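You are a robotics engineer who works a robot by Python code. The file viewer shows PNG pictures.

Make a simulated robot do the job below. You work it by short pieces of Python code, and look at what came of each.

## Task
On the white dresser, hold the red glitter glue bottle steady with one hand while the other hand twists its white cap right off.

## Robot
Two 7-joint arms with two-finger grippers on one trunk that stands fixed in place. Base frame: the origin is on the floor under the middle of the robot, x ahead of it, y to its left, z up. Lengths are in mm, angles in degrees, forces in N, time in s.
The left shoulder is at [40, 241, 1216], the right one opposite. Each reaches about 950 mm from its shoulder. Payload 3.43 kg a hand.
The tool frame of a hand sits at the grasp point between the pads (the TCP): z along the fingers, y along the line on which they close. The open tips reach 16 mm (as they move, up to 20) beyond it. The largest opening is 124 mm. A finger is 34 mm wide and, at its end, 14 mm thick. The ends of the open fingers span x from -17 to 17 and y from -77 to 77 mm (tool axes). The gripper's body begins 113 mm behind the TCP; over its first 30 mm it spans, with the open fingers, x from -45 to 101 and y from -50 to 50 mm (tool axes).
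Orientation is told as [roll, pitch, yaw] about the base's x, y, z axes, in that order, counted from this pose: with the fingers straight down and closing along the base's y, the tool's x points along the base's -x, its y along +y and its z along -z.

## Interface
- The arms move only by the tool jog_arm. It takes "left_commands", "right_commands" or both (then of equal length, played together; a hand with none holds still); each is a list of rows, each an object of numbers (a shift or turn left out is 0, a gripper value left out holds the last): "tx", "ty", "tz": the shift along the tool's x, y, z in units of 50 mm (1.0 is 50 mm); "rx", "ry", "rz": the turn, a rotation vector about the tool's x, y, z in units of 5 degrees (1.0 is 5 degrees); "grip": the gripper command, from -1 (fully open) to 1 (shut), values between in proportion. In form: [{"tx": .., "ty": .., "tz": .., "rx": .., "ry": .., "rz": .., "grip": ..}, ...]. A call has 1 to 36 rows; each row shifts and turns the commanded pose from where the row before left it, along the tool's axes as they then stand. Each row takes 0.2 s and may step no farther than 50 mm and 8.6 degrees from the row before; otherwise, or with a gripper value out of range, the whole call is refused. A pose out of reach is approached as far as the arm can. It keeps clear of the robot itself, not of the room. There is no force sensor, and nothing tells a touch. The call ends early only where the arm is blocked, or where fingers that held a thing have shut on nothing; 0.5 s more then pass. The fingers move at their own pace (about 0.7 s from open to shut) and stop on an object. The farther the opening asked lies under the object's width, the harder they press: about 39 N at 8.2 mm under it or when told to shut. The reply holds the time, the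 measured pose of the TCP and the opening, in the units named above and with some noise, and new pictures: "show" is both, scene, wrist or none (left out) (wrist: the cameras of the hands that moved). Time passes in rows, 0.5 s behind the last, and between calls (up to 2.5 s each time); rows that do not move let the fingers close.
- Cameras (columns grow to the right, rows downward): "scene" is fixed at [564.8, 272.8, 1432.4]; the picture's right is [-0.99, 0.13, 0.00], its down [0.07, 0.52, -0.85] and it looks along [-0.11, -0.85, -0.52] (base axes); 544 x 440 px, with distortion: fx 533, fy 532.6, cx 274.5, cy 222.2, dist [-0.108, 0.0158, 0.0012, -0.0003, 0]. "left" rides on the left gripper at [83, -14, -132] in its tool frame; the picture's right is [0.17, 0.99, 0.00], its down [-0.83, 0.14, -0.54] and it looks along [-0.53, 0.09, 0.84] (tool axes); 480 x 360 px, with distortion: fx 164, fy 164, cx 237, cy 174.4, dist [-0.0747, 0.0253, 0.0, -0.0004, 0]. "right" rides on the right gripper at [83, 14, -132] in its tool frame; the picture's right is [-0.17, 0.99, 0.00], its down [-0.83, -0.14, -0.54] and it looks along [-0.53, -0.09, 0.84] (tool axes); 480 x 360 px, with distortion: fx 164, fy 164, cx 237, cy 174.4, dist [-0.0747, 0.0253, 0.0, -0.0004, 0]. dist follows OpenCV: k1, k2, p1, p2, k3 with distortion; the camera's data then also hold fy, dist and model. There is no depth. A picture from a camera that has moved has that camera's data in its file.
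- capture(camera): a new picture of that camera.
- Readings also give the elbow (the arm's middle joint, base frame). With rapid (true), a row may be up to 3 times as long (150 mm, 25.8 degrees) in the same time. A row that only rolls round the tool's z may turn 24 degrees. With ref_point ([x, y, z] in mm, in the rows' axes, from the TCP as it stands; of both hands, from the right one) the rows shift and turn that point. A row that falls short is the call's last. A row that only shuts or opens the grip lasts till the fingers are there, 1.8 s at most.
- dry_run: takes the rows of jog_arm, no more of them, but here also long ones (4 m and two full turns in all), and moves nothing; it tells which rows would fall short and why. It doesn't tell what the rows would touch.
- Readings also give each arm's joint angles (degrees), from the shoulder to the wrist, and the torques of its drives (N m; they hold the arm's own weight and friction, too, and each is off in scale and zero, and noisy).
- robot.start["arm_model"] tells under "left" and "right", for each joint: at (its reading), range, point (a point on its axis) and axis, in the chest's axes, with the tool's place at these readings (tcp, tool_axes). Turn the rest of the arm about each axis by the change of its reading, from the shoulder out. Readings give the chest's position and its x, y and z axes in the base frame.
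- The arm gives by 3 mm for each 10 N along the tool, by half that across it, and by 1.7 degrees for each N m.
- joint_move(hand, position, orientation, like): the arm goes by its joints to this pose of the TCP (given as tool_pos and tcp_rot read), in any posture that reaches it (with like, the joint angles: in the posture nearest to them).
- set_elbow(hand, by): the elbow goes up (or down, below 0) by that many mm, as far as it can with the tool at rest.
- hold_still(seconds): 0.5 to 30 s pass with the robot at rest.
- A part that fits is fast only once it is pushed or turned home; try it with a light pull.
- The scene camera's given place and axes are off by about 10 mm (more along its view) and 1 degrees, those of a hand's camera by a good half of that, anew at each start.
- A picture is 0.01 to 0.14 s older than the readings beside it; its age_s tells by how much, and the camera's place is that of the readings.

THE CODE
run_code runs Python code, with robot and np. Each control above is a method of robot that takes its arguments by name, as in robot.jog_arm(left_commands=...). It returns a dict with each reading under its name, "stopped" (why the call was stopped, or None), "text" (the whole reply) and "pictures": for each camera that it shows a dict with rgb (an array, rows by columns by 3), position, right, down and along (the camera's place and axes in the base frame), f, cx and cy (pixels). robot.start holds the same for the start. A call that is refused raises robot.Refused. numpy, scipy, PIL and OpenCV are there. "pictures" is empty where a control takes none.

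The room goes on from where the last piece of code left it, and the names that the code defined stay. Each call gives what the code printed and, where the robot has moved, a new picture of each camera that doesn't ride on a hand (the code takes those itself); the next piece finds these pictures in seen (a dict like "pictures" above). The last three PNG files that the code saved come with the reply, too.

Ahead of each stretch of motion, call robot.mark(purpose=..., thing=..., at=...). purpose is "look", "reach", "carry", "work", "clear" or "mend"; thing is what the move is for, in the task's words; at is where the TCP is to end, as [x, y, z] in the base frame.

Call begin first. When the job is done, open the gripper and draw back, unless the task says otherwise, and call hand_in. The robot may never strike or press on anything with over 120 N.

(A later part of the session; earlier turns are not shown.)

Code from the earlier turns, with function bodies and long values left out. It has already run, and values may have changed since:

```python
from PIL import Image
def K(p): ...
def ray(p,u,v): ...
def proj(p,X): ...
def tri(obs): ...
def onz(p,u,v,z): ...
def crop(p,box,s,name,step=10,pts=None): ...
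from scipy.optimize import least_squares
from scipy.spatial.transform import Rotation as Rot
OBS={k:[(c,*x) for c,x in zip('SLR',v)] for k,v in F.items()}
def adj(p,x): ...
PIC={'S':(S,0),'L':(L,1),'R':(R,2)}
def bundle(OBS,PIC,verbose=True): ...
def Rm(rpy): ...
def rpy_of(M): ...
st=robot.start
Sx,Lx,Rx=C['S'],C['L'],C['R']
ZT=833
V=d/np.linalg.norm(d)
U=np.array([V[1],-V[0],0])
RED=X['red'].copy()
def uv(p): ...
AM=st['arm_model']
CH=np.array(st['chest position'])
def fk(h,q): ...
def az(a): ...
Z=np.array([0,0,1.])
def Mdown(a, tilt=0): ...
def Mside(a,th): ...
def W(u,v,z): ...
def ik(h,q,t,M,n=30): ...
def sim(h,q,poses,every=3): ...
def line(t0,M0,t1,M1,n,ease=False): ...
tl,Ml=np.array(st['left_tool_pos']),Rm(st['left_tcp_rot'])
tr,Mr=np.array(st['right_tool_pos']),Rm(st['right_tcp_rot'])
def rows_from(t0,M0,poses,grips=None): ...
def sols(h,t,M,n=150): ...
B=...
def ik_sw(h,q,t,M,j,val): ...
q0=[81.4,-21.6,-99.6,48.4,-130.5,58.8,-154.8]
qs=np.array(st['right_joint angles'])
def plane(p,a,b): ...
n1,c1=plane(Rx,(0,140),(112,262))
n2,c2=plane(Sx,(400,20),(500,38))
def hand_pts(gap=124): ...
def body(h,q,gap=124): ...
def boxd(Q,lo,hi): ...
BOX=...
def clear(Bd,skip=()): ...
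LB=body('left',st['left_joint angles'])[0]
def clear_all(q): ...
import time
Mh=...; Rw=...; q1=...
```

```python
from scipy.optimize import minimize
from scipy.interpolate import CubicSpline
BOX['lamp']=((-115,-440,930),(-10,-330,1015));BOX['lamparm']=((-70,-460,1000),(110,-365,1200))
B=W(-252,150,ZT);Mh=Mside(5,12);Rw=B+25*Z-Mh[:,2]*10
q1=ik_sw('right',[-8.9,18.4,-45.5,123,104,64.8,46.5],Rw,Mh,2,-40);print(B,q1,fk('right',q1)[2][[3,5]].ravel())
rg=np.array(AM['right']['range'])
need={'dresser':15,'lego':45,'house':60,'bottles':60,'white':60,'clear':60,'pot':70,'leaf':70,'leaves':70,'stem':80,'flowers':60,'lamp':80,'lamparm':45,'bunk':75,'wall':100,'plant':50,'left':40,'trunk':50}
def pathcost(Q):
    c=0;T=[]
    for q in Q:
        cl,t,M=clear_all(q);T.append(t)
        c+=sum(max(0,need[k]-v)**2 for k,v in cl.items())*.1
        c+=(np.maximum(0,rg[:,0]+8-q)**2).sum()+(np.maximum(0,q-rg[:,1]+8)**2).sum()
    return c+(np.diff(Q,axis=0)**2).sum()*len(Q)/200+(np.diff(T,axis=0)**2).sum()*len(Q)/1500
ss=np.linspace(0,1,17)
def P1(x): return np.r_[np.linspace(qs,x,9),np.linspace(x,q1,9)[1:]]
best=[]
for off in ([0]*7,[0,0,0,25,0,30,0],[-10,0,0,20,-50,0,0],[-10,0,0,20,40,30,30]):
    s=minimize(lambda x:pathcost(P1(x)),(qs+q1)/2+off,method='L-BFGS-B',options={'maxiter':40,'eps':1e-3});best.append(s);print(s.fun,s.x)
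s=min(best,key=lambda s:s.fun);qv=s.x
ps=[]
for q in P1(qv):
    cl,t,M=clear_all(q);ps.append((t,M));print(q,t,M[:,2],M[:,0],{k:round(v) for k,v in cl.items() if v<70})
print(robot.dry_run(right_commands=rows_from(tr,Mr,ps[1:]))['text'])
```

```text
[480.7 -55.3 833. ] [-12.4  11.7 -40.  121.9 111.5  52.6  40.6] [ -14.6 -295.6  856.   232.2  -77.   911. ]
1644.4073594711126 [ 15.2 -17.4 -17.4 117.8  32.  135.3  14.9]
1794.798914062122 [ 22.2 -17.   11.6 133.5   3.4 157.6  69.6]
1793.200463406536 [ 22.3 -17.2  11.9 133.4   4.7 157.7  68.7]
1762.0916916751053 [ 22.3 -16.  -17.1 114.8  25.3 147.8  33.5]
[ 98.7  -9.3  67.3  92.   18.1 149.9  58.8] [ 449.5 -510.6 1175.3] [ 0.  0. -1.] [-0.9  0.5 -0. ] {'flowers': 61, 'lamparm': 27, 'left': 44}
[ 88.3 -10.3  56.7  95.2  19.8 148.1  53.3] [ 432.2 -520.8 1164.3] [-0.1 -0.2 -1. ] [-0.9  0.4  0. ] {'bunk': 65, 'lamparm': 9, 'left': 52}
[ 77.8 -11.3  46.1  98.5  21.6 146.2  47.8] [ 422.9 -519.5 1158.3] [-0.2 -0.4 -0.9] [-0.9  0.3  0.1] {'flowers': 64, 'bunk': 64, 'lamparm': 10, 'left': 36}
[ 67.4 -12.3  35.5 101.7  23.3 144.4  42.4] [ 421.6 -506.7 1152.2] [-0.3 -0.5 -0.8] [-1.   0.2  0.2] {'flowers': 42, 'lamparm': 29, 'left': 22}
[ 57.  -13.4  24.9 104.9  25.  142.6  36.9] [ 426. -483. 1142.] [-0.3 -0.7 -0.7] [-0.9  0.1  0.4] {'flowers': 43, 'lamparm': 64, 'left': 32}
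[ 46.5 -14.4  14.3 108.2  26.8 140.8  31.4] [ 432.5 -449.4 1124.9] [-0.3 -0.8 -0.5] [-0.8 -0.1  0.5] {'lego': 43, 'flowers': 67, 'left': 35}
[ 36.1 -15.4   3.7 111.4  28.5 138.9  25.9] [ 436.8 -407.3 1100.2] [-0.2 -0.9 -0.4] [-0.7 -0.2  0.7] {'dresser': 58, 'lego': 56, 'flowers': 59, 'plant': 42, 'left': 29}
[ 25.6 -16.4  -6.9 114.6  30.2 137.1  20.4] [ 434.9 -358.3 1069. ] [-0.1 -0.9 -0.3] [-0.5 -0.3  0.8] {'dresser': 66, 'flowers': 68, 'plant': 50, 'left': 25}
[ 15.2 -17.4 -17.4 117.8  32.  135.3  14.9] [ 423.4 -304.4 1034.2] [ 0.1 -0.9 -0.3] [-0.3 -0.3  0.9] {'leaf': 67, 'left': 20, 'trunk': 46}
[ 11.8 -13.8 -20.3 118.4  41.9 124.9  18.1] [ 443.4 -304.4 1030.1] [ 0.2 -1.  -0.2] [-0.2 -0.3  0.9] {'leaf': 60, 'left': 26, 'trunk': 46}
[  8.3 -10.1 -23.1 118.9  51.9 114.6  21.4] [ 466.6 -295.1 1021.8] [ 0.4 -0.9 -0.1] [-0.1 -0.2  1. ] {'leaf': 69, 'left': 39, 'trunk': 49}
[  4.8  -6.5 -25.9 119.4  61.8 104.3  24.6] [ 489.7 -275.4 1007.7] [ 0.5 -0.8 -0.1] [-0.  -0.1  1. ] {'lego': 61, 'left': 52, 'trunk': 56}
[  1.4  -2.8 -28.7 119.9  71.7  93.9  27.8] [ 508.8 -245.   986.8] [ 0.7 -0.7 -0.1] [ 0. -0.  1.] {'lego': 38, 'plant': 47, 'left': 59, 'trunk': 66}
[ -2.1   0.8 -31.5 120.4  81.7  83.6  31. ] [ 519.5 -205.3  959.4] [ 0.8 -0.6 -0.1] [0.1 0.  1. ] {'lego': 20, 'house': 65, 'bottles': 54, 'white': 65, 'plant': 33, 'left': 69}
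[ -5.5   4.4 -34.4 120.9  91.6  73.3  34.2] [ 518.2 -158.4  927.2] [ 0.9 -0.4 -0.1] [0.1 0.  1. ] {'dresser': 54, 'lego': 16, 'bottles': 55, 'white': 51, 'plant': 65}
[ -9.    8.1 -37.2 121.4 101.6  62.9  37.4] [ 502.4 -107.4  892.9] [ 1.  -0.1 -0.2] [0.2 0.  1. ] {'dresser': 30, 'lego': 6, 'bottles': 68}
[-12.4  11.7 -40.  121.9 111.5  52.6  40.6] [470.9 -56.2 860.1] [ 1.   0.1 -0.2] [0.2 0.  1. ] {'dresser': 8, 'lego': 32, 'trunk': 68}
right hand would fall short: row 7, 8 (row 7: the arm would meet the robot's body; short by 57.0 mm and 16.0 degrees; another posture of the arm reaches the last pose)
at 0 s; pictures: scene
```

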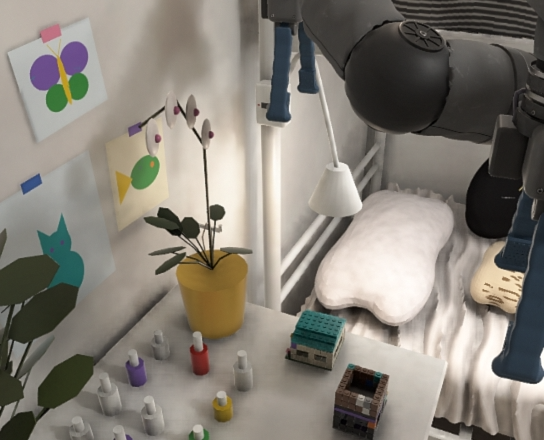

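```python
def fkb(h,Q):
    m=AM[h];n=len(Q);Rr=np.tile(np.eye(3),(n,1,1));t=np.zeros((n,3));pts=[]
    for i in range(7):
        p=np.array(m['point'][i]);a=np.array(m['axis'][i]);a=a/np.linalg.norm(a)
        pts.append(Rr@p+t+CH)
        Ri=Rot.from_rotvec(np.radians(Q[:,i]-m['at'][i])[:,None]*a).as_matrix()
        t=np.einsum('nij,nj->ni',Rr,p-Ri@p)+t;Rr=Rr@Ri
    return Rr@np.array(m['tcp'])+t+CH,Rr@np.array(m['tool_axes']).T,np.stack(pts,1)
def bodyb(h,Q,gap):
    t,M,pts=fkb(h,Q);H=hand_pts(gap)
    c=t[:,None]+np.einsum('nij,kj->nki',M,H[:,:3]);s=np.linspace(0,1,5)
    f=pts[:,3,None]+(pts[:,5]-pts[:,3])[:,None]*s[None,:,None]
    return np.concatenate([c,f],1),np.r_[H[:,3],56-6*s],t,M
BOX['plant']=((-100,130,1000),(160,500,1400))
def clb(Q,gap=80):
    c,r,t,M=bodyb('right',Q,gap);n,k,_=c.shape;cf=c.reshape(-1,3)
    Qq=np.c_[(cf-RED)@U,(cf-RED)@V,cf[:,2]]
    cl={nm:(boxd(Qq,*b).reshape(n,k)-r).min(1) for nm,b in BOX.items()}
    cl['left']=(np.linalg.norm(c[:,:,None]-LB[None,None,:,:3],axis=3)-r[None,:,None]-LB[None,None,:,3]).min((1,2))
    cl['trunk']=(np.linalg.norm(c[:,:,:2],axis=2)-r-85).min(1)
    cl['chest']=(boxd(cf,(-100,-170,1020),(120,170,1500)).reshape(n,k)-r).min(1)
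    return cl,t,M
need.update(chest=40,left=45,lego=40,lamparm=40)
Rw=B+45*Z-Mh[:,2]*20
q1=ik_sw('right',q1,Rw,Mh,2,-40)
N=33;ss=np.linspace(0,1,N)
def PS(x): return CubicSpline([0,.25,.5,.75,1],np.vstack([qs,x.reshape(3,7),q1]))(ss)
def pc(x):
    Q=PS(x);cl,t,M=clb(Q)
    c=sum((np.maximum(0,need[k]-v)**2).sum() for k,v in cl.items())*.1
    c+=(np.maximum(0,rg[:,0]+8-Q)**2).sum()+(np.maximum(0,Q-rg[:,1]+8)**2).sum()
    dr=np.degrees(np.linalg.norm(np.diff(M,axis=0),axis=(1,2))/2**.5)
    return c+(np.diff(Q,axis=0)**2).sum()*N/300+(np.diff(t,axis=0)**2).sum()*N/1500+(dr**2).sum()*N/150
res=[]
for off in ([0]*7,[-10,0,0,20,-50,0,0],[-10,10,-20,30,60,-20,10],[-30,10,-20,25,30,30,30]):
    x0=np.array([qs+(q1-qs)*s+np.array(off)*np.sin(np.pi*s) for s in (.25,.5,.75)])
    s=minimize(pc,x0.ravel(),method='L-BFGS-B',options={'maxiter':60,'eps':1e-3});res.append(s)
    Q=PS(s.x);cl,t,M=clb(Q);print(s.fun,{k:round(v.min()) for k,v in cl.items()})
    for i in range(0,N,4): print(Q[i],t[i],M[i][:,2],M[i][:,0])
    print(robot.dry_run(right_commands=rows_from(tr,Mr,list(zip(t,M))[1:]))['text'])
```

```text
817.080892438629 {'dresser': 30, 'lego': 37, 'house': 68, 'bottles': 83, 'white': 80, 'clear': 206, 'pot': 105, 'leaf': 68, 'leaves': 104, 'stem': 93, 'flowers': 58, 'lamp': 126, 'bunk': 87, 'wall': 144, 'plant': 49, 'lamparm': 41, 'left': 40, 'trunk': 66, 'chest': 61}
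[ 98.7  -9.3  67.3  92.   18.1 149.9  58.8] [ 449.5 -510.6 1175.3] [ 0.  0. -1.] [-0.9  0.5 -0. ]
[ 69.4 -11.5  37.2 108.5  30.3 152.   46.5] [ 439.2 -504.7 1147.4] [-0.  -0.5 -0.9] [-1.   0.3 -0.1]
[ 44.1 -10.5  12.6 116.1  37.9 145.   49.6] [ 442.6 -461.3 1112.5] [-0.1 -0.8 -0.6] [-1.   0.   0.1]
[ 23.7  -7.6  -6.8 118.3  44.1 131.6  59.6] [ 448.8 -404.1 1070.4] [ 0.  -1.  -0.3] [-0.9 -0.1  0.3]
[  9.2  -4.4 -21.2 118.5  51.8 114.7  67.8] [ 466.  -332.5 1032.3] [ 0.3 -0.9 -0. ] [-0.8 -0.3  0.6]
[  0.8  -1.8 -31.1 119.6  63.3  96.7  67.6] [ 490.2 -246.2 1002.3] [ 0.6 -0.8  0. ] [-0.5 -0.4  0.8]
[ -3.8   0.8 -37.1 121.6  78.2  79.6  60. ] [ 505.3 -159.7  977.5] [ 0.9 -0.5  0. ] [-0.2 -0.3  0.9]
[ -7.7   4.8 -39.8 124.   95.2  65.1  48.3] [498.8 -91.1 945. ] [ 1.  -0.2 -0.1] [ 0.  -0.2  1. ]
[-13.7  11.2 -40.  126.2 112.9  54.8  35.4] [461.2 -57.  882.2] [ 1.   0.1 -0.2] [0.2 0.  1. ]
every row is in reach
806.0102796427457 {'dresser': 30, 'lego': 37, 'house': 79, 'bottles': 96, 'white': 94, 'clear': 213, 'pot': 116, 'leaf': 69, 'leaves': 103, 'stem': 80, 'flowers': 57, 'lamp': 130, 'bunk': 85, 'wall': 144, 'plant': 49, 'lamparm': 38, 'left': 40, 'trunk': 50, 'chest': 57}
[ 98.7  -9.3  67.3  92.   18.1 149.9  58.8] [ 449.5 -510.6 1175.3] [ 0.  0. -1.] [-0.9  0.5 -0. ]
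[ 70.1 -11.6  37.3 107.8  25.8 154.9  43.8] [ 434.5 -500.6 1149.7] [-0.1 -0.4 -0.9] [-1.   0.3 -0.1]
[ 47.2 -12.   13.2 112.7  30.8 150.2  42.4] [ 448.2 -448.1 1118. ] [-0.1 -0.8 -0.6] [-1.   0.   0.2]
[ 29.4 -11.1  -5.7 111.9  35.6 138.7  47.8] [ 462.9 -384.  1076.9] [-0.  -0.9 -0.3] [-0.9 -0.1  0.5]
[ 15.9  -9.4 -20.4 110.7  42.8 123.4  53.2] [ 480.  -312.1 1038.7] [ 0.2 -1.  -0.1] [-0.7 -0.2  0.7]
[  5.9  -7.1 -31.6 113.   54.2 106.9  53.3] [ 493.9 -232.4 1005.2] [ 0.5 -0.8 -0. ] [-0.4 -0.3  0.9]
[ -1.6  -3.5 -38.9 117.9  69.9  89.9  48.8] [ 498.2 -154.6  973.8] [ 0.8 -0.6 -0. ] [-0.1 -0.2  1. ]
[ -7.8   2.3 -41.8 123.   89.6  72.4  42.1] [488.1 -90.  937. ] [ 1.  -0.2 -0.1] [ 0.1 -0.1  1. ]
[-13.7  11.2 -40.  126.2 112.9  54.8  35.4] [461.2 -57.  882.2] [ 1.   0.1 -0.2] [0.2 0.  1. ]
every row is in reach
930.9536563834447 {'dresser': 30, 'lego': 34, 'house': 75, 'bottles': 108, 'white': 98, 'clear': 218, 'pot': 101, 'leaf': 68, 'leaves': 95, 'stem': 101, 'flowers': 58, 'lamp': 89, 'bunk': 87, 'wall': 144, 'plant': 92, 'lamparm': 42, 'left': 39, 'trunk': 50, 'chest': 38}
[ 98.7  -9.3  67.3  92.   18.1 149.9  58.8] [ 449.5 -510.6 1175.3] [ 0.  0. -1.] [-0.9  0.5 -0. ]
[ 68.2 -11.4  33.8 108.5  36.1 146.   55.8] [ 448.1 -509.4 1163.6] [-0.  -0.5 -0.8] [-0.9  0.3 -0.2]
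[ 39.8  -8.5  11.6 120.6  50.9 132.5  61.6] [ 440.4 -483.8 1120.7] [ 0.  -0.9 -0.5] [-1. -0.  0.]
[ 15.4  -3.5  -2.5 128.6  63.1 112.4  69.7] [ 430.5 -453.6 1079.5] [ 0.2 -1.  -0.2] [-0.9 -0.2  0.3]
[ -3.3   0.3 -11.5 133.   73.4  88.7  73.7] [ 440.4 -396.1 1046.6] [ 0.5 -0.9  0. ] [-0.7 -0.4  0.6]
[-15.2   1.  -18.3 134.2  82.8  64.8  68.9] [ 460.2 -299.6 1013.9] [ 0.8 -0.6  0.1] [-0.4 -0.3  0.9]
[-20.4   0.9 -24.5 132.9  91.9  46.8  57.9] [ 469.5 -191.1  987.5] [ 1.  -0.3  0.1] [-0.1 -0.2  1. ]
[-19.6   3.2 -31.3 130.  101.6  41.2  45.2] [ 469.3 -102.1  958.7] [ 1. -0.  0.] [-0. -0.  1.]
[-13.7  11.2 -40.  126.2 112.9  54.8  35.4] [461.2 -57.  882.2] [ 1.   0.1 -0.2] [0.2 0.  1. ]
every row is in reach
823.8907216858508 {'dresser': 30, 'lego': 37, 'house': 66, 'bottles': 94, 'white': 87, 'clear': 212, 'pot': 103, 'leaf': 68, 'leaves': 100, 'stem': 94, 'flowers': 57, 'lamp': 124, 'bunk': 86, 'wall': 144, 'plant': 64, 'lamparm': 40, 'left': 39, 'trunk': 72, 'chest': 60}
[ 98.7  -9.3  67.3  92.   18.1 149.9  58.8] [ 449.5 -510.6 1175.3] [ 0.  0. -1.] [-0.9  0.5 -0. ]
[ 66.3 -11.7  34.6 109.5  32.6 150.   49.4] [ 439.8 -503.5 1143.1] [-0.  -0.5 -0.9] [-1.   0.2 -0.1]
[ 39.6 -10.    9.1 117.5  41.5 141.3  53.5] [ 444.1 -455.1 1103.6] [-0.  -0.8 -0.6] [-1.  -0.   0.1]
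[ 19.3  -6.  -10.3 119.8  47.8 127.4  63. ] [ 450.6 -394.3 1060.2] [ 0.1 -1.  -0.2] [-0.9 -0.2  0.4]
[  6.   -1.3 -24.9 120.1  54.6 111.6  69.9] [ 466.  -318.3 1023.5] [ 0.4 -0.9 -0. ] [-0.7 -0.3  0.6]
[ -0.4   2.8 -35.5 121.4  64.6  96.8  68.1] [ 483.4 -230.2  997.8] [ 0.7 -0.7  0.1] [-0.4 -0.4  0.8]
[ -3.1   6.2 -42.  123.4  77.9  82.9  59.3] [ 492.7 -148.3  977.5] [ 0.9 -0.4  0. ] [-0.2 -0.3  0.9]
[ -6.1   8.9 -43.7 125.3  94.1  69.1  47.2] [488.5 -86.6 945.7] [ 1.  -0.1 -0.1] [ 0.  -0.1  1. ]
[-13.7  11.2 -40.  126.2 112.9  54.8  35.4] [461.2 -57.  882.2] [ 1.   0.1 -0.2] [0.2 0.  1. ]
every row is in reach
at 0 s; pictures: scene
```

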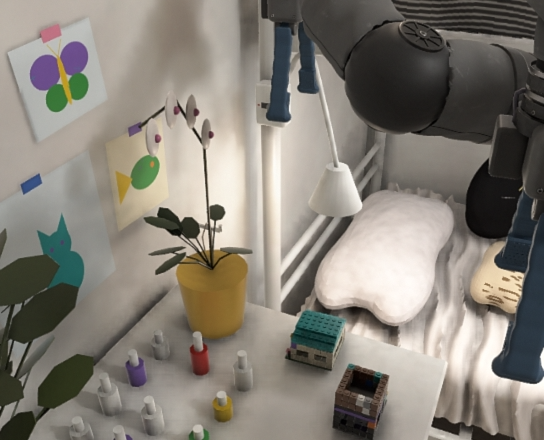

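```python
Hd=B+24*Z-Mh[:,2]*4
Rw=Hd-Mh[:,2]*42+8*Z
q1=ik_sw('right',q1,Rw,Mh,2,-42);print(Rw,q1)
need['trunk']=55
s=minimize(pc,res[3].x,method='L-BFGS-B',options={'maxiter':80,'eps':1e-3});QR=PS(s.x);cl,tR,MR=clb(QR);print(s.fun,{k:round(v.min()) for k,v in cl.items()})
pr=[(tR[i],MR[i]) for i in range(4,N,4)]
for a0,tilt,a1 in ((136,37,105),(136,37,120),(136,37,136),(136,34,110)):
    Mp=Mdown(a0,tilt);G=W(0,0,904)+4*az(a0);pre=G-Mp[:,2]*70;Mb=Mdown(a1,tilt)
    pl=[(pre,Mp),(G,Mp),(G+75*Z+40*az(a0),Mp),(B+130*Z,Mb),(B+71*Z,Mb)]
    pl2=[(B+71*Z,Mb),(B+66*Z,Mdown(140))]+[(B+66*Z,Mdown(a)) for a in (185,240,300,360,420,440,455,470)]
    RR=pr+[pr[-1]]*len(pl)+[(Hd,Mh)]*len(pl2);LL=[(tl,Ml)]*len(pr)+pl+pl2
    print(a0,tilt,a1,robot.dry_run(right_commands=rows_from(tr,Mr,RR,[-.2]*14+[.56]*9),left_commands=rows_from(tl,Ml,LL,.6))['text'])
```

```text
[435.8 -59.2 874.6] [-16.7  13.5 -42.  127.5 108.1  55.   39.6]
821.0792136047421 {'dresser': 22, 'lego': 36, 'house': 76, 'bottles': 95, 'white': 92, 'clear': 216, 'pot': 113, 'leaf': 68, 'leaves': 105, 'stem': 86, 'flowers': 58, 'lamp': 128, 'bunk': 85, 'wall': 144, 'plant': 49, 'lamparm': 39, 'left': 39, 'trunk': 54, 'chest': 58}
136 37 105 every row is in reach
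136 37 120 every row is in reach
136 37 136 every row is in reach
136 34 110 every row is in reach
at 0 s; pictures: scene
```

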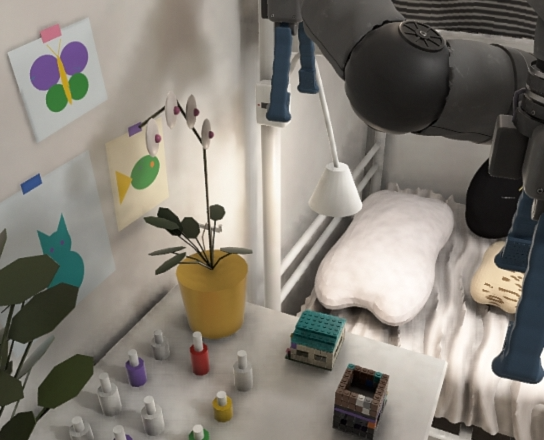

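```python
from scipy.spatial.transform import Slerp
for off in (-12,12,24):
    Q=np.array([ik_sw('right',QR[i],tR[i],MR[i],1,max(-23,QR[i][1]+off*min(1,i/6))) for i in range(0,N,2)])
    cl,_,_=clb(Q);print(off,{k:round(v.min()) for k,v in cl.items() if v.min()<70})
def resample(poses,dt=35,dr=7.5,ease=True):
    T=np.array([p[0] for p in poses]);Rs=Rot.from_matrix([p[1] for p in poses])
    w=np.maximum(np.linalg.norm(np.diff(T,axis=0),axis=1)/dt,np.degrees((Rs[1:]*Rs[:-1].inv()).magnitude())/dr)+1e-9
    c=np.r_[0,np.cumsum(w)]
    n=1
    while True:
        v=np.ones(n)
        if ease:
            i=np.arange(n);v=np.minimum(1,np.minimum((i+1)/2,(n-i)/2.5))
        if v.sum()>=c[-1]:break
        n+=1
    k=np.minimum(np.cumsum(v)/v.sum()*c[-1],c[-1]);sl=Slerp(c,Rs)
    return [(np.array([np.interp(x,c,T[:,j]) for j in range(3)]),sl(x).as_matrix()) for x in k]
pR=resample([(tr,Mr)]+list(zip(tR,MR))[1:-1]+[(Rw,Mh)])
rowsR=rows_from(tr,Mr,pR,-.15);print(len(rowsR),robot.dry_run(right_commands=rowsR)['text'])
```

```text
-12 {'dresser': 22, 'lego': 36, 'leaf': 68, 'flowers': 59, 'plant': 49, 'lamparm': 39, 'left': 4, 'trunk': -3, 'chest': 50}
12 {'dresser': 22, 'lego': 30, 'leaf': 68, 'flowers': 59, 'plant': 49, 'lamparm': 39, 'left': 43, 'chest': 63}
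24 {'dresser': 17, 'lego': 30, 'leaf': 68, 'flowers': 59, 'plant': 49, 'lamparm': 39, 'left': 43, 'chest': 67}
30 every row is in reach
at 0 s; pictures: scene
```

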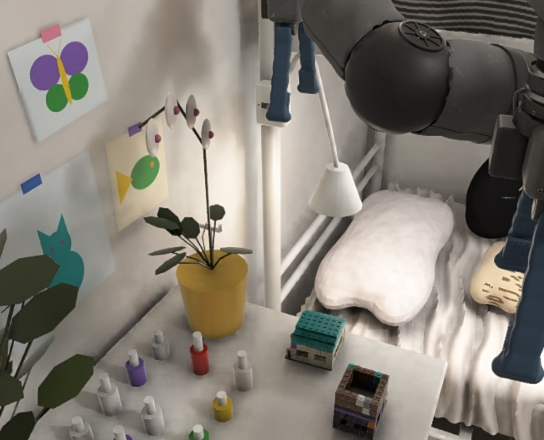

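```python
robot.mark(purpose='reach',thing='red glitter glue bottle',at=[float(x) for x in Rw])
r=robot.jog_arm(right_commands=rowsR,show='both');print(r['text'])
def big(p,name,s=2):
    im=Image.fromarray(p['rgb']);im.resize((im.width*s,im.height*s),Image.LANCZOS).save(name)
R1=r['pictures']['right'];big(R1,'a.png')
L1=robot.capture(camera='left')['pictures']['left'];big(L1,'b.png')
```

```text
clock: 6.9
left_tool_pos: [335.5, -54.9, 1145.7]
left_tcp_rot: [-0.2, -0.1, -26.9]
left_finger_gap: 124.2
left_joint angles: [114.5, 10.5, -84.2, 109.9, -99.7, 110.7, -141.9]
left_joint torques: [18.2, 1.12, 7.79, -5.35, 0.14, 0.25, -0.16]
left_elbow: [371.8, 276.5, 1368.8]
right_tool_pos: [437.2, -58.6, 875.2]
right_tcp_rot: [-0.9, 78.0, -175.8]
right_finger_gap: 71.3
right_joint angles: [11.1, 30.7, -71.8, 127.5, 99.6, 89.4, 49.3]
right_joint torques: [7.42, 3.57, 2.89, 8.2, -0.85, -0.73, 0.2]
right_elbow: [115.6, -404.8, 892.7]
right joints allow a turn about the tool's z of: [130.0, -220.0]
chest position: [0.2, 0.4, 1215.4]
chest axes: [[1.0, 0.0, 0.0], [0.0, 1.0, 0.0], [0.0, 0.0, 1.0]]
at 7 s; pictures: scene, a.png, b.png
```

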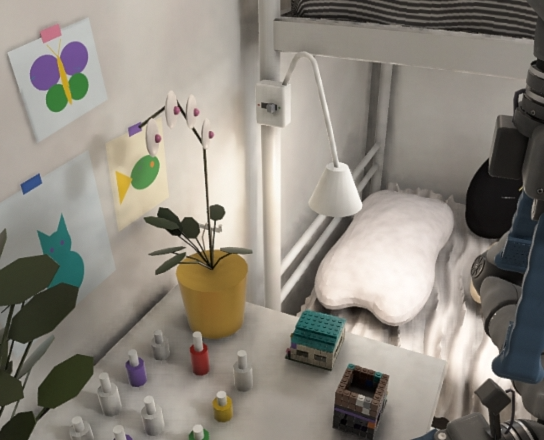

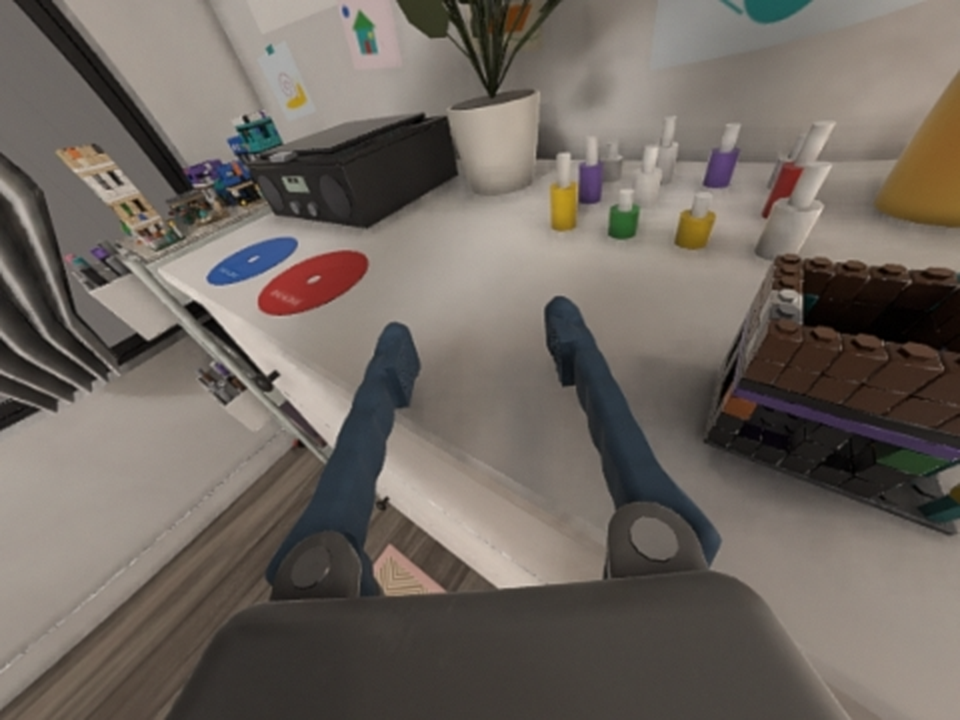

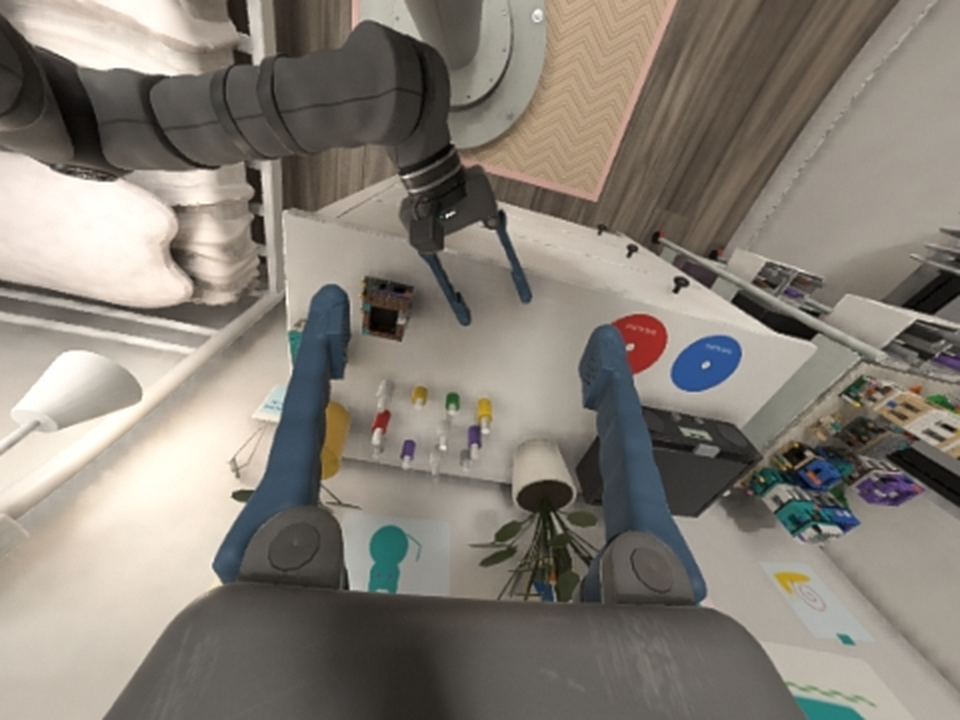

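```python
crop(R1,(265,50,425,140),7,'a.png')
crop(R1,(340,115,480,275),6,'b.png')
Mp=Mdown(136,35);G=W(0,0,904)+4*az(136);pre=G-Mp[:,2]*60
pL=resample([(tl,Ml),(pre,Mp)],dt=40)
q=np.array(st['left_joint angles'])
for t,M in pL+[(G,Mp)]:
    q=ik('left',q,t,M);print(t,{k:round(v) for k,v in clear(body('left',q,45)[0]).items() if v<60})
print(robot.dry_run(left_commands=rows_from(tl,Ml,pL+[(G,Mp),(G+Mp[:,2]*10,Mp)],.35))['text'])
```

```text
[ 347.3  -65.8 1136.7] {}
[ 370.9  -87.7 1118.7] {}
[ 394.6 -109.6 1100.7] {}
[ 418.2 -131.4 1082.7] {}
[ 441.8 -153.3 1064.7] {}
[ 465.4 -175.2 1046.7] {}
[ 489.  -197.  1028.7] {}
[ 512.7 -218.9 1010.7] {}
[ 536.3 -240.8  992.7] {'plant': 56}
[ 559.9 -262.6  974.7] {'bottles': 50, 'white': 52, 'pot': 52, 'leaf': 58, 'plant': 50}
[ 578.8 -280.1  960.3] {'bottles': 36, 'white': 39, 'pot': 26, 'leaf': 48, 'plant': 52}
[ 588.3 -288.9  953.1] {'bottles': 30, 'white': 35, 'pot': 14, 'leaf': 45, 'leaves': 48, 'plant': 51}
[ 613.  -312.8  904. ] {'dresser': 46, 'lego': 52, 'bottles': 0, 'white': 28, 'clear': 35, 'pot': 1, 'leaf': 38, 'leaves': 36, 'plant': 53}
every row is in reach
at 7 s; pictures: scene, a.png, b.png
```

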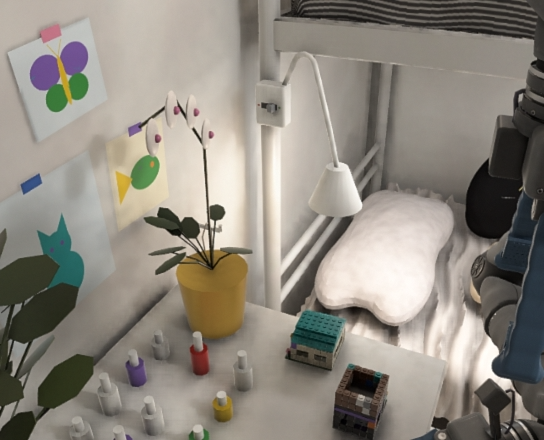

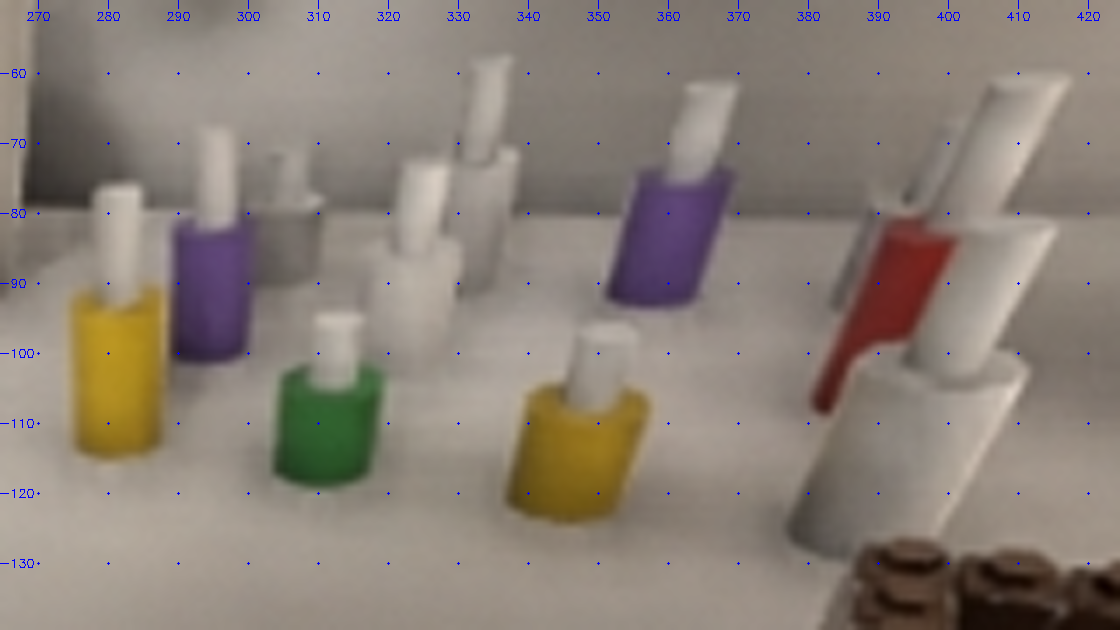

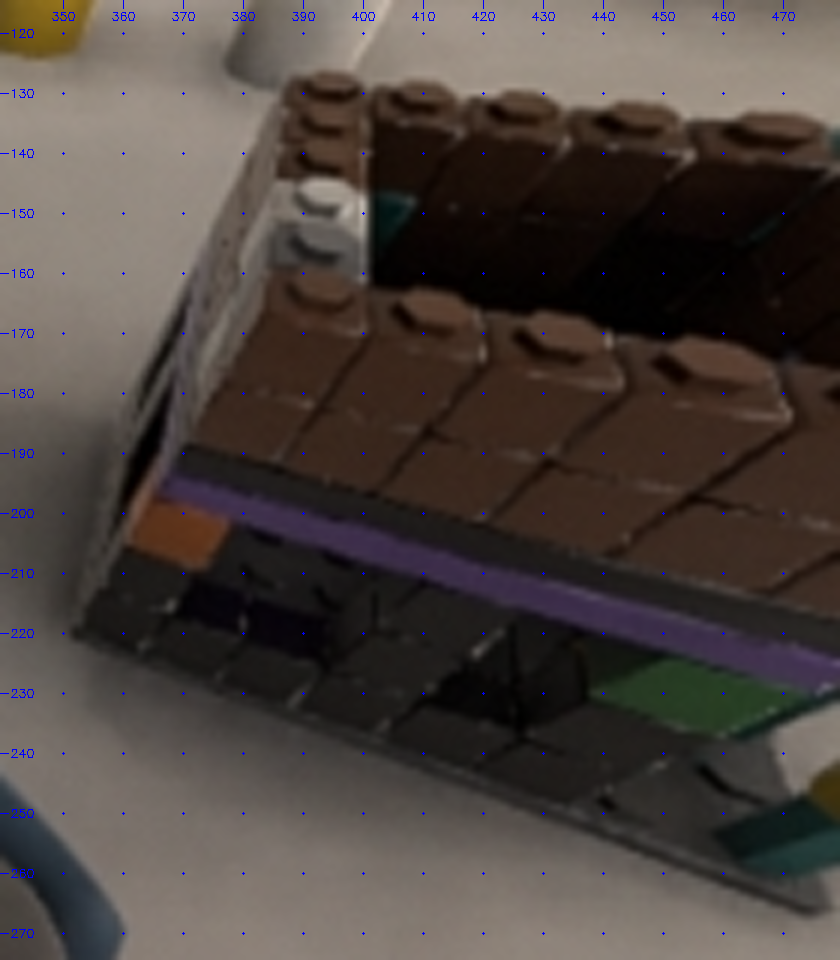

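```python
PIC['R1']=(R1,2)
for k,v in {'red':(411.3,61.3),'white':(408.8,82.3),'yel':(351.3,97),'green':(313,95.2),'white2':(325.3,72.9),'purple':(366.3,61.9),'yel2':(281.3,76.5),'white3':(335,58),'purple2':(295.6,68.3),'yelbase':(344.8,120.7),'purbase':(357.5,91.7),'boxc':(386.7,131)}.items(): OBS[k].append(('R1',*v))
OBS['wstud']=[('S',360.7,396.7),('L',200.3,160),('R1',394,146.5)]
C,X,E=bundle(OBS,PIC,False);print(np.round(E,2).tolist())
for k in ['red','redsh','redbase','yelbase','purbase','wstud']:print(k,X[k])
G=X['red']+[0,0,2]+4*az(136);pre=G-Mp[:,2]*60
assert np.linalg.norm(X['red']-RED)<8
pL=resample([(tl,Ml),(pre,Mp)],dt=40)
robot.mark(purpose='reach',thing='white cap of the red glitter glue bottle',at=[float(x) for x in G])
r=robot.jog_arm(left_commands=rows_from(tl,Ml,pL,.4),show='both');print(r['text'],pre)
L2=r['pictures']['left'];S2=r['pictures']['scene'];big(L2,'a.png')
R2=robot.capture(camera='right')['pictures']['right'];big(R2,'b.png')
crop(S2,(150,250,330,400),6,'c.png')
```

```text
[[-0.66, 7.24, 35.61, 0.66, -1.36, 0.1], [3.98, 1.76, -0.46, -0.24, 0.22, 0.01], [-0.48, -1.34, -4.65, 0.54, -0.07, 0.09]]
red [ 615.7 -313.1  904.1]
redsh [ 615.6 -312.9  878.7]
redbase [ 617.1 -312.2  837.1]
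yelbase [ 587.  -227.   836.4]
purbase [ 707.3 -302.1  835.6]
wstud [ 419.2 -174.6  908.4]
clock: 9.9
left_tool_pos: [587.0, -285.3, 954.7]
left_tcp_rot: [-0.1, -34.4, -44.2]
left_finger_gap: 36.9
left_joint angles: [88.6, -13.4, -98.4, 64.6, -127.8, 64.1, -154.9]
left_joint torques: [22.59, -0.27, 7.87, -2.11, -0.28, -0.32, -0.06]
left_elbow: [387.5, 126.5, 1200.4]
right_tool_pos: [437.2, -58.7, 875.3]
right_tcp_rot: [-1.0, 77.9, -175.8]
right_finger_gap: 71.3
right_joint angles: [11.1, 30.7, -71.8, 127.5, 99.6, 89.4, 49.2]
right_joint torques: [7.55, 3.52, 2.9, 8.28, -0.87, -0.75, 0.21]
right_elbow: [115.6, -404.8, 892.7]
left joints allow a turn about the tool's z of: [20.0, -350.0]
chest position: [0.2, 0.4, 1215.4]
chest axes: [[1.0, 0.0, 0.0], [0.0, 1.0, 0.0], [0.0, 0.0, 1.0]] [ 588.  -286.4  955.2]
at 10 s; pictures: scene, a.png, b.png, c.png
```

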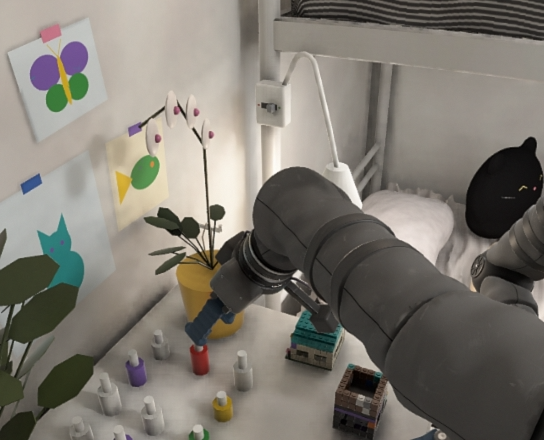

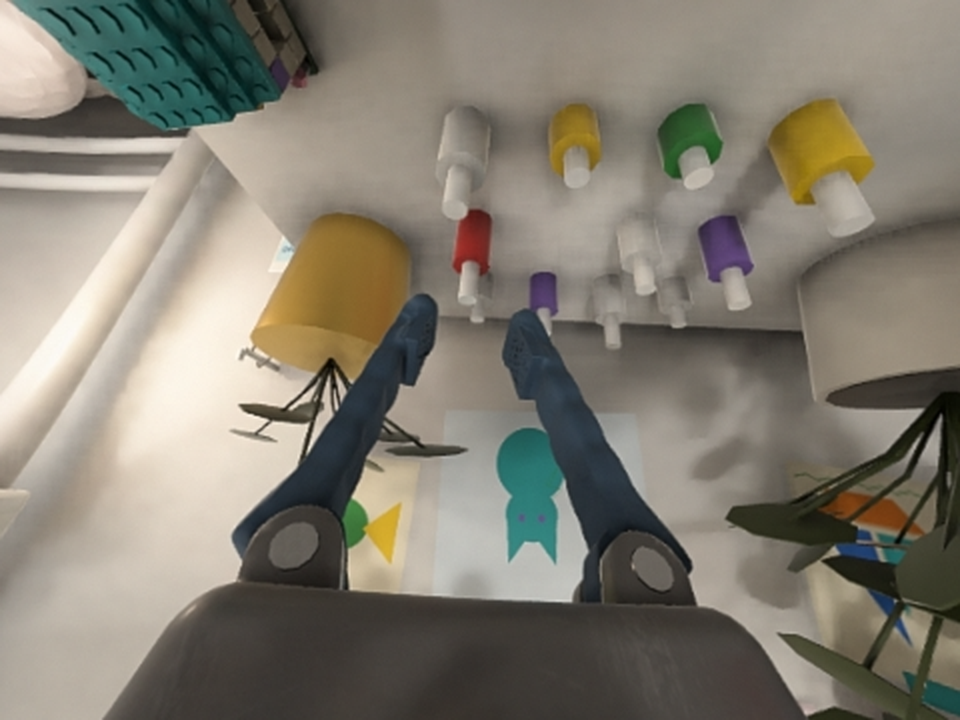

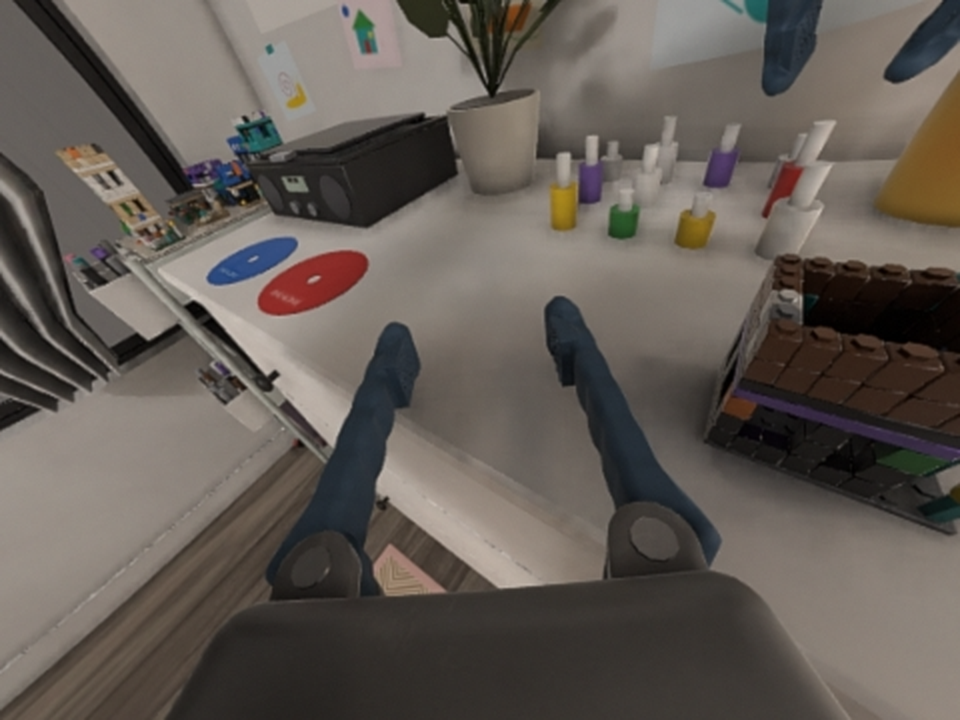

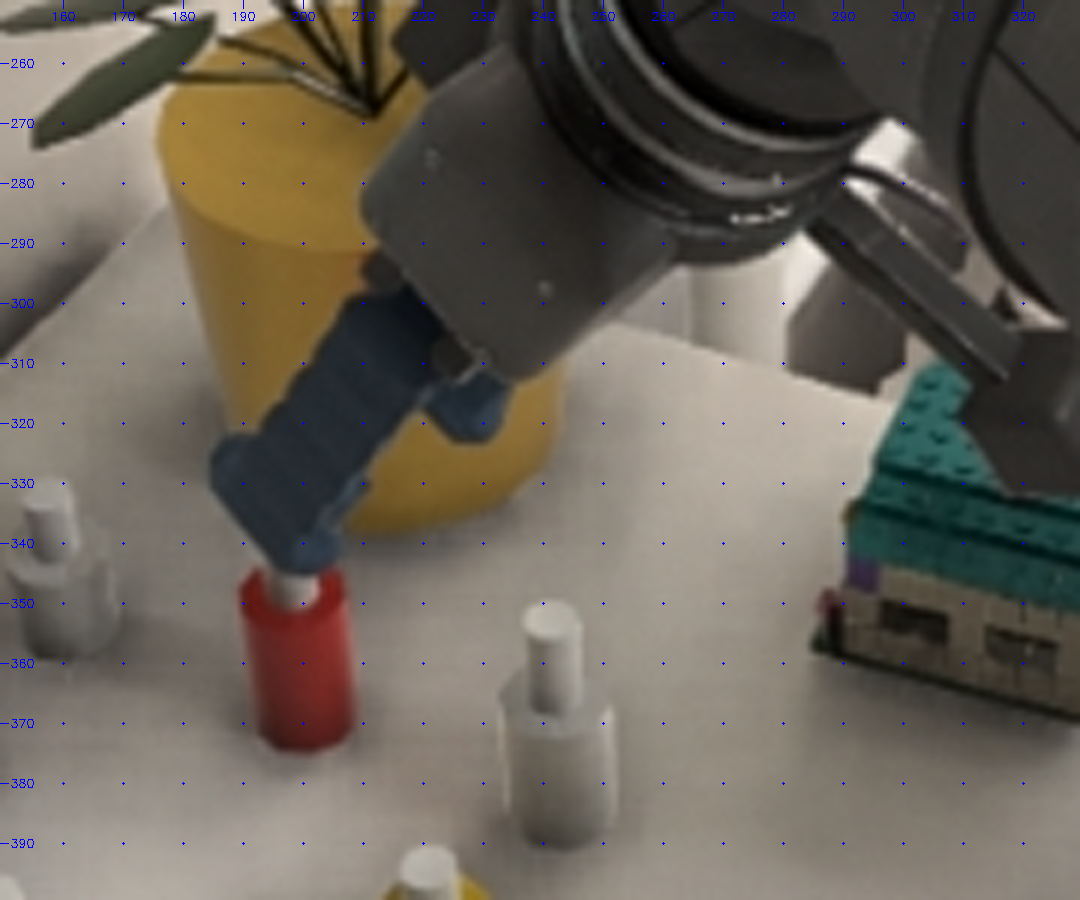

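```python
L2x=adj(L2,E[1]);R2x=adj(R2,E[2])
ks=['red','redsh','redbase','white','yel','yelbase','green','yel2','white2','purple2','white3','purbase','potc','clear','clear2']
print({k:proj(L2x,X[k])[0].round(1).tolist() for k in ks})
crop(L2,(190,90,290,205),9,'a.png',pts=[proj(L2x,X[k])[0] for k in ks])
crop(L2,(260,40,450,180),6,'b.png',pts=[proj(L2x,X[k])[0] for k in ks])
def pose(r,h): return np.array(r[h+'_tool_pos']),Rm(r[h+'_tcp_rot'])
t,M=pose(r,'left')
crop(R2,(370,0,480,120),8,'c.png',pts=proj(R2x,[t+M@np.array([x,y,z]) for x in (-17,17) for y in (-18.5,18.5) for z in (0,18)]))
```

```text
{'red': [233.1, 146.8], 'redsh': [235.0, 131.1], 'redbase': [238.7, 109.0], 'white': [226.8, 100.1], 'yel': [287.9, 84.8], 'yelbase': [286.6, 60.4], 'green': [348.7, 84.9], 'yel2': [426.0, 107.3], 'white2': [322.6, 141.9], 'purple2': [368.7, 148.5], 'white3': [305.9, 170.4], 'purbase': [271.6, 138.1], 'potc': [165.6, 178.0], 'clear': [238.5, 157.1], 'clear2': [337.6, 159.1]}
at 10 s; pictures: a.png, b.png, c.png
```

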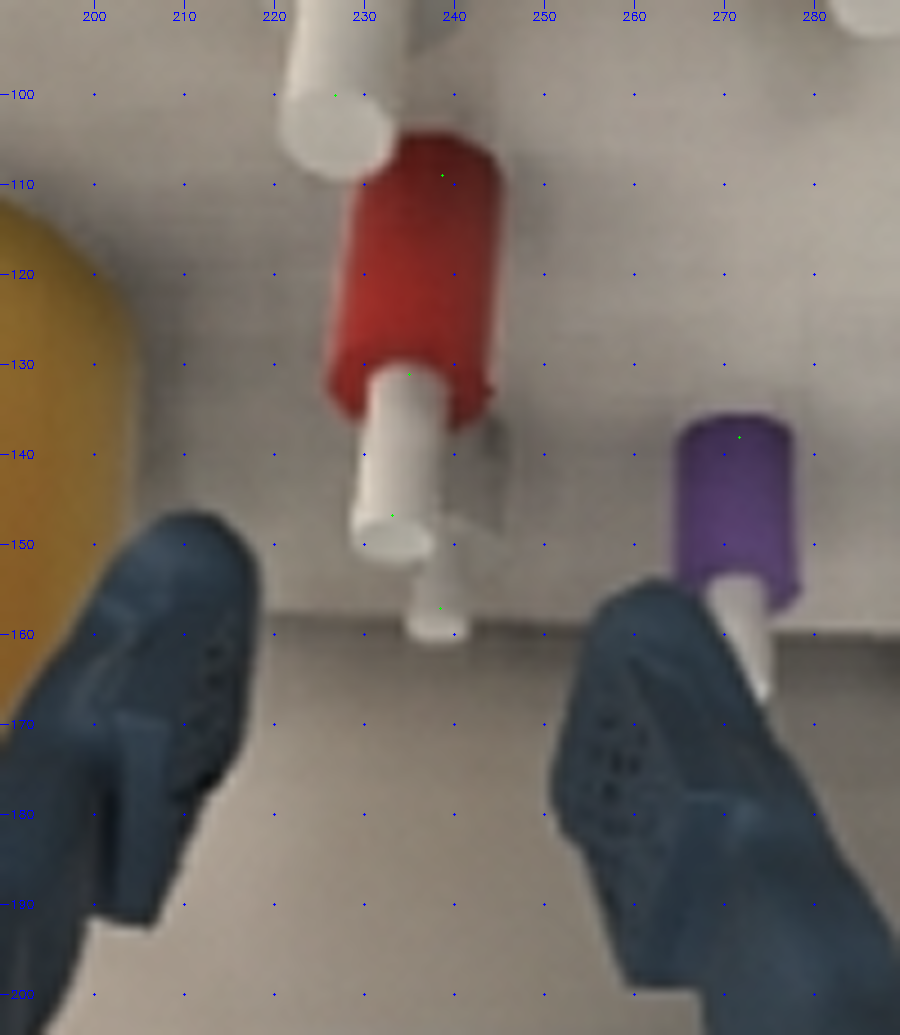

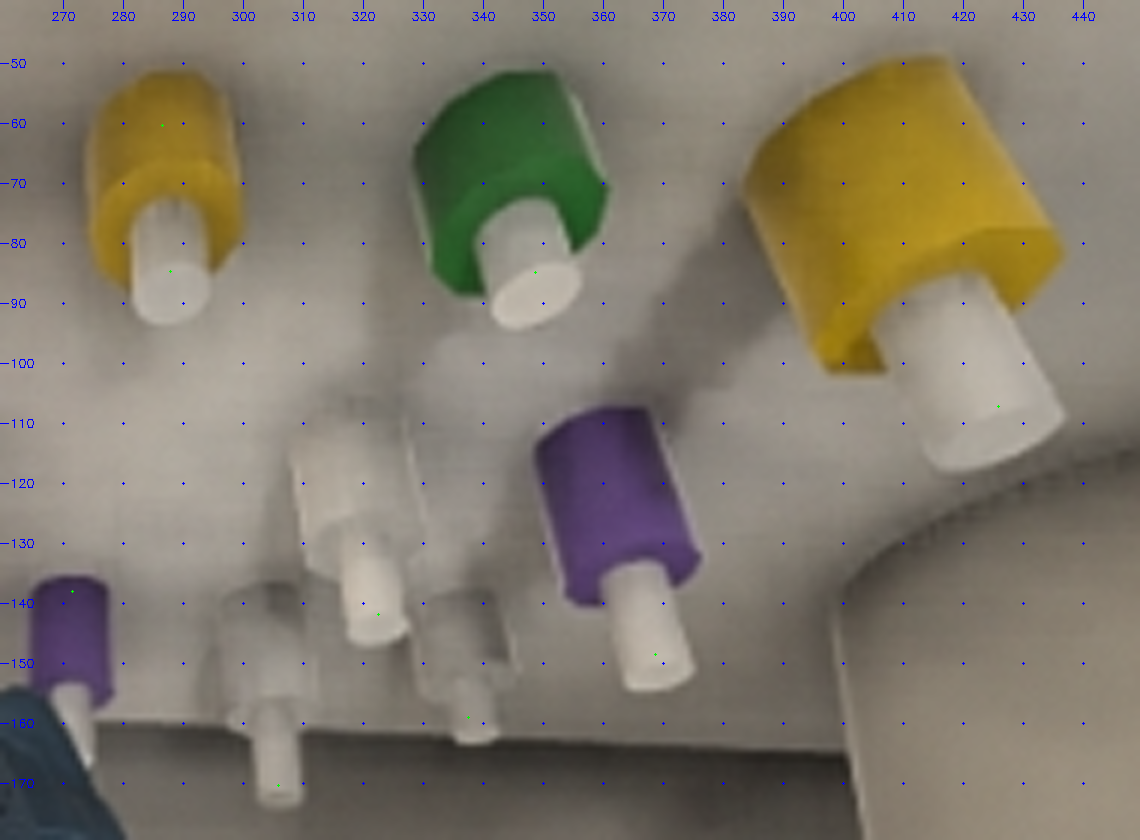

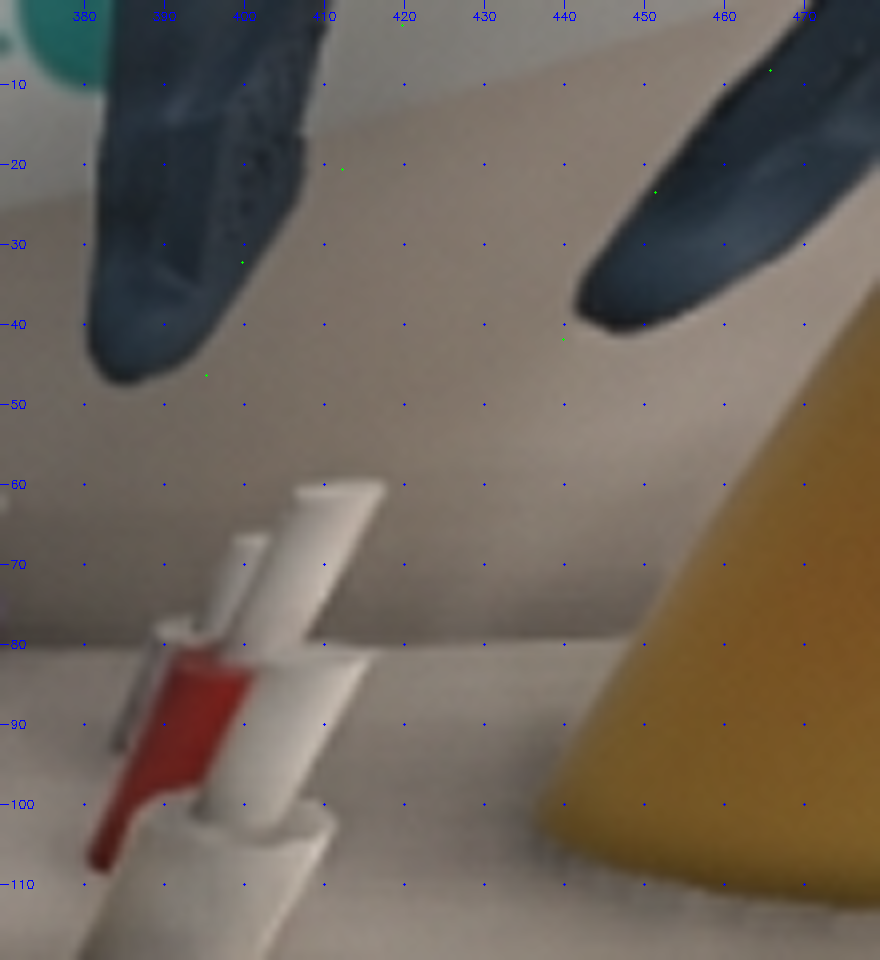

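```python
PIC['L2']=(L2,1)
for k,v in {'red':(233.3,149.6),'redsh':(235.2,132.6),'redbase':(237.4,110.3),'white':(227,104.3),'yel':(288,88.3),'green':(348.8,88.5),'yel2':(425,111.5),'white2':(322.3,143.8),'purple2':(369,151.7),'white3':(305.8,172.3),'purbase':(271.2,138.7),'clear':(238.2,159.2),'clear2':(338.6,161.3),'yelbase':(286.4,61.3),'potc':(165.3,179.5)}.items(): OBS[k].append(('L2',*v))
POSE={'L':(tl,Ml),'R':(tr,Mr),'L2':pose(r,'left'),'R1':pose(r,'right')}
SYM={'disc':[('L2',-1,147.0,272.0),('L2',1,326,283.5),('R1',-1,154.7,283),('R1',1,326.3,269)],
     'heel37':[('L2',-1,206.5,192.5),('L2',1,259,199.2)],
     'heel124':[('L',-1,171.2,188.8),('L',1,291.8,203.8),('R',-1,185,206.5),('R',1,302,191)]}
SYM0={'disc':(20,38,-100),'heel37':(-12,25,-15),'heel124':(-12,56,-15)}
def bundle2():
    names=list(OBS);sn=list(SYM)
    X0=np.array([X[k] if k in X else tri([(PIC[c][0],u,v) for c,u,v in OBS[k]])[0] for k in names]+[SYM0[k] for k in sn])
    sig=np.r_[[6,6,20,.7,.7,.7],[3.5,3.5,7,.4,.4,.4],[3.5,3.5,7,.4,.4,.4]]
    def res(x):
        C={c:adj(p,x[6*i:6*i+6]) for c,(p,i) in PIC.items()}
        Xx=x[18:].reshape(-1,3);r=[x[:18]/sig]
        for k,Xk in zip(names,Xx):
            for c,u,v in OBS[k]: r.append((proj(C[c],Xk)[0]-[u,v])/.6)
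        D=dict(zip(names,Xx))
        for a,b in (('red','redsh'),('red','redbase'),('yel','yelbase'),('purple','purbase')): r.append((D[a]-D[b])[:2]/.5)
        for k,Xk in zip(sn,Xx[len(names):]):
            for c,s,u,v in SYM[k]: r.append((proj(C[c],POSE[c][0]+POSE[c][1]@(Xk*[1,s,1]))[0]-[u,v])/.5)
        return np.concatenate(r)
    s=least_squares(res,np.r_[E.ravel(),X0.ravel()],loss='soft_l1',f_scale=1.5)
    print(s.fun[-20:],s.fun.std())
    return dict(zip(names+sn,s.x[18:].reshape(-1,3))),s.x[:18].reshape(3,6)
X,E=bundle2();print(np.round(E,2).tolist())
for k in ['red','redsh','redbase','yelbase','purbase','wstud','disc','heel37','heel124']:print(k,X[k])
t,M=POSE['L2'];print(M.T@(X['red']-t),M.T@(X['redsh']-t))
L2x=adj(L2,E[1]);print('dia',np.linalg.norm(onz(L2x,226,131.8,X['redsh'][2])-onz(L2x,244.4,133.3,X['redsh'][2])),np.linalg.norm(onz(L2x,228.6,149.2,X['red'][2])-onz(L2x,238,150,X['red'][2])))
```

```text
[ 0.1  0.2 -0.1  0.8  0.  -0.3  0.1 -0.7 -0.   0.3  0.  -0.3 -0.1 -1.8 -0.7 -2.2 -0.6  1.7 -0.   2.7] 0.7148722948128883
[[-2.83, 6.48, 30.88, 0.82, -0.97, -0.02], [1.25, -0.49, -4.7, -0.4, 0.53, 0.16], [-2.87, 0.15, -8.36, 0.67, 0.06, -0.04]]
red [ 613.1 -312.4  907.1]
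redsh [ 613.  -312.4  880.7]
redbase [ 613.3 -312.4  839.2]
yelbase [ 583.7 -226.3  838.2]
purbase [ 702.9 -300.3  839.2]
wstud [ 416.3 -173.7  910.3]
disc [  18.    35.4 -107.4]
heel37 [ -7.7  23.  -27.9]
heel124 [ -6.7  52.7 -27.9]
[-4.2 -1.1 60.6] [10.8 -1.2 82.3]
dia 25.272307055893492 12.356724891837578
at 10 s; pictures: none, as the robot has not moved
```

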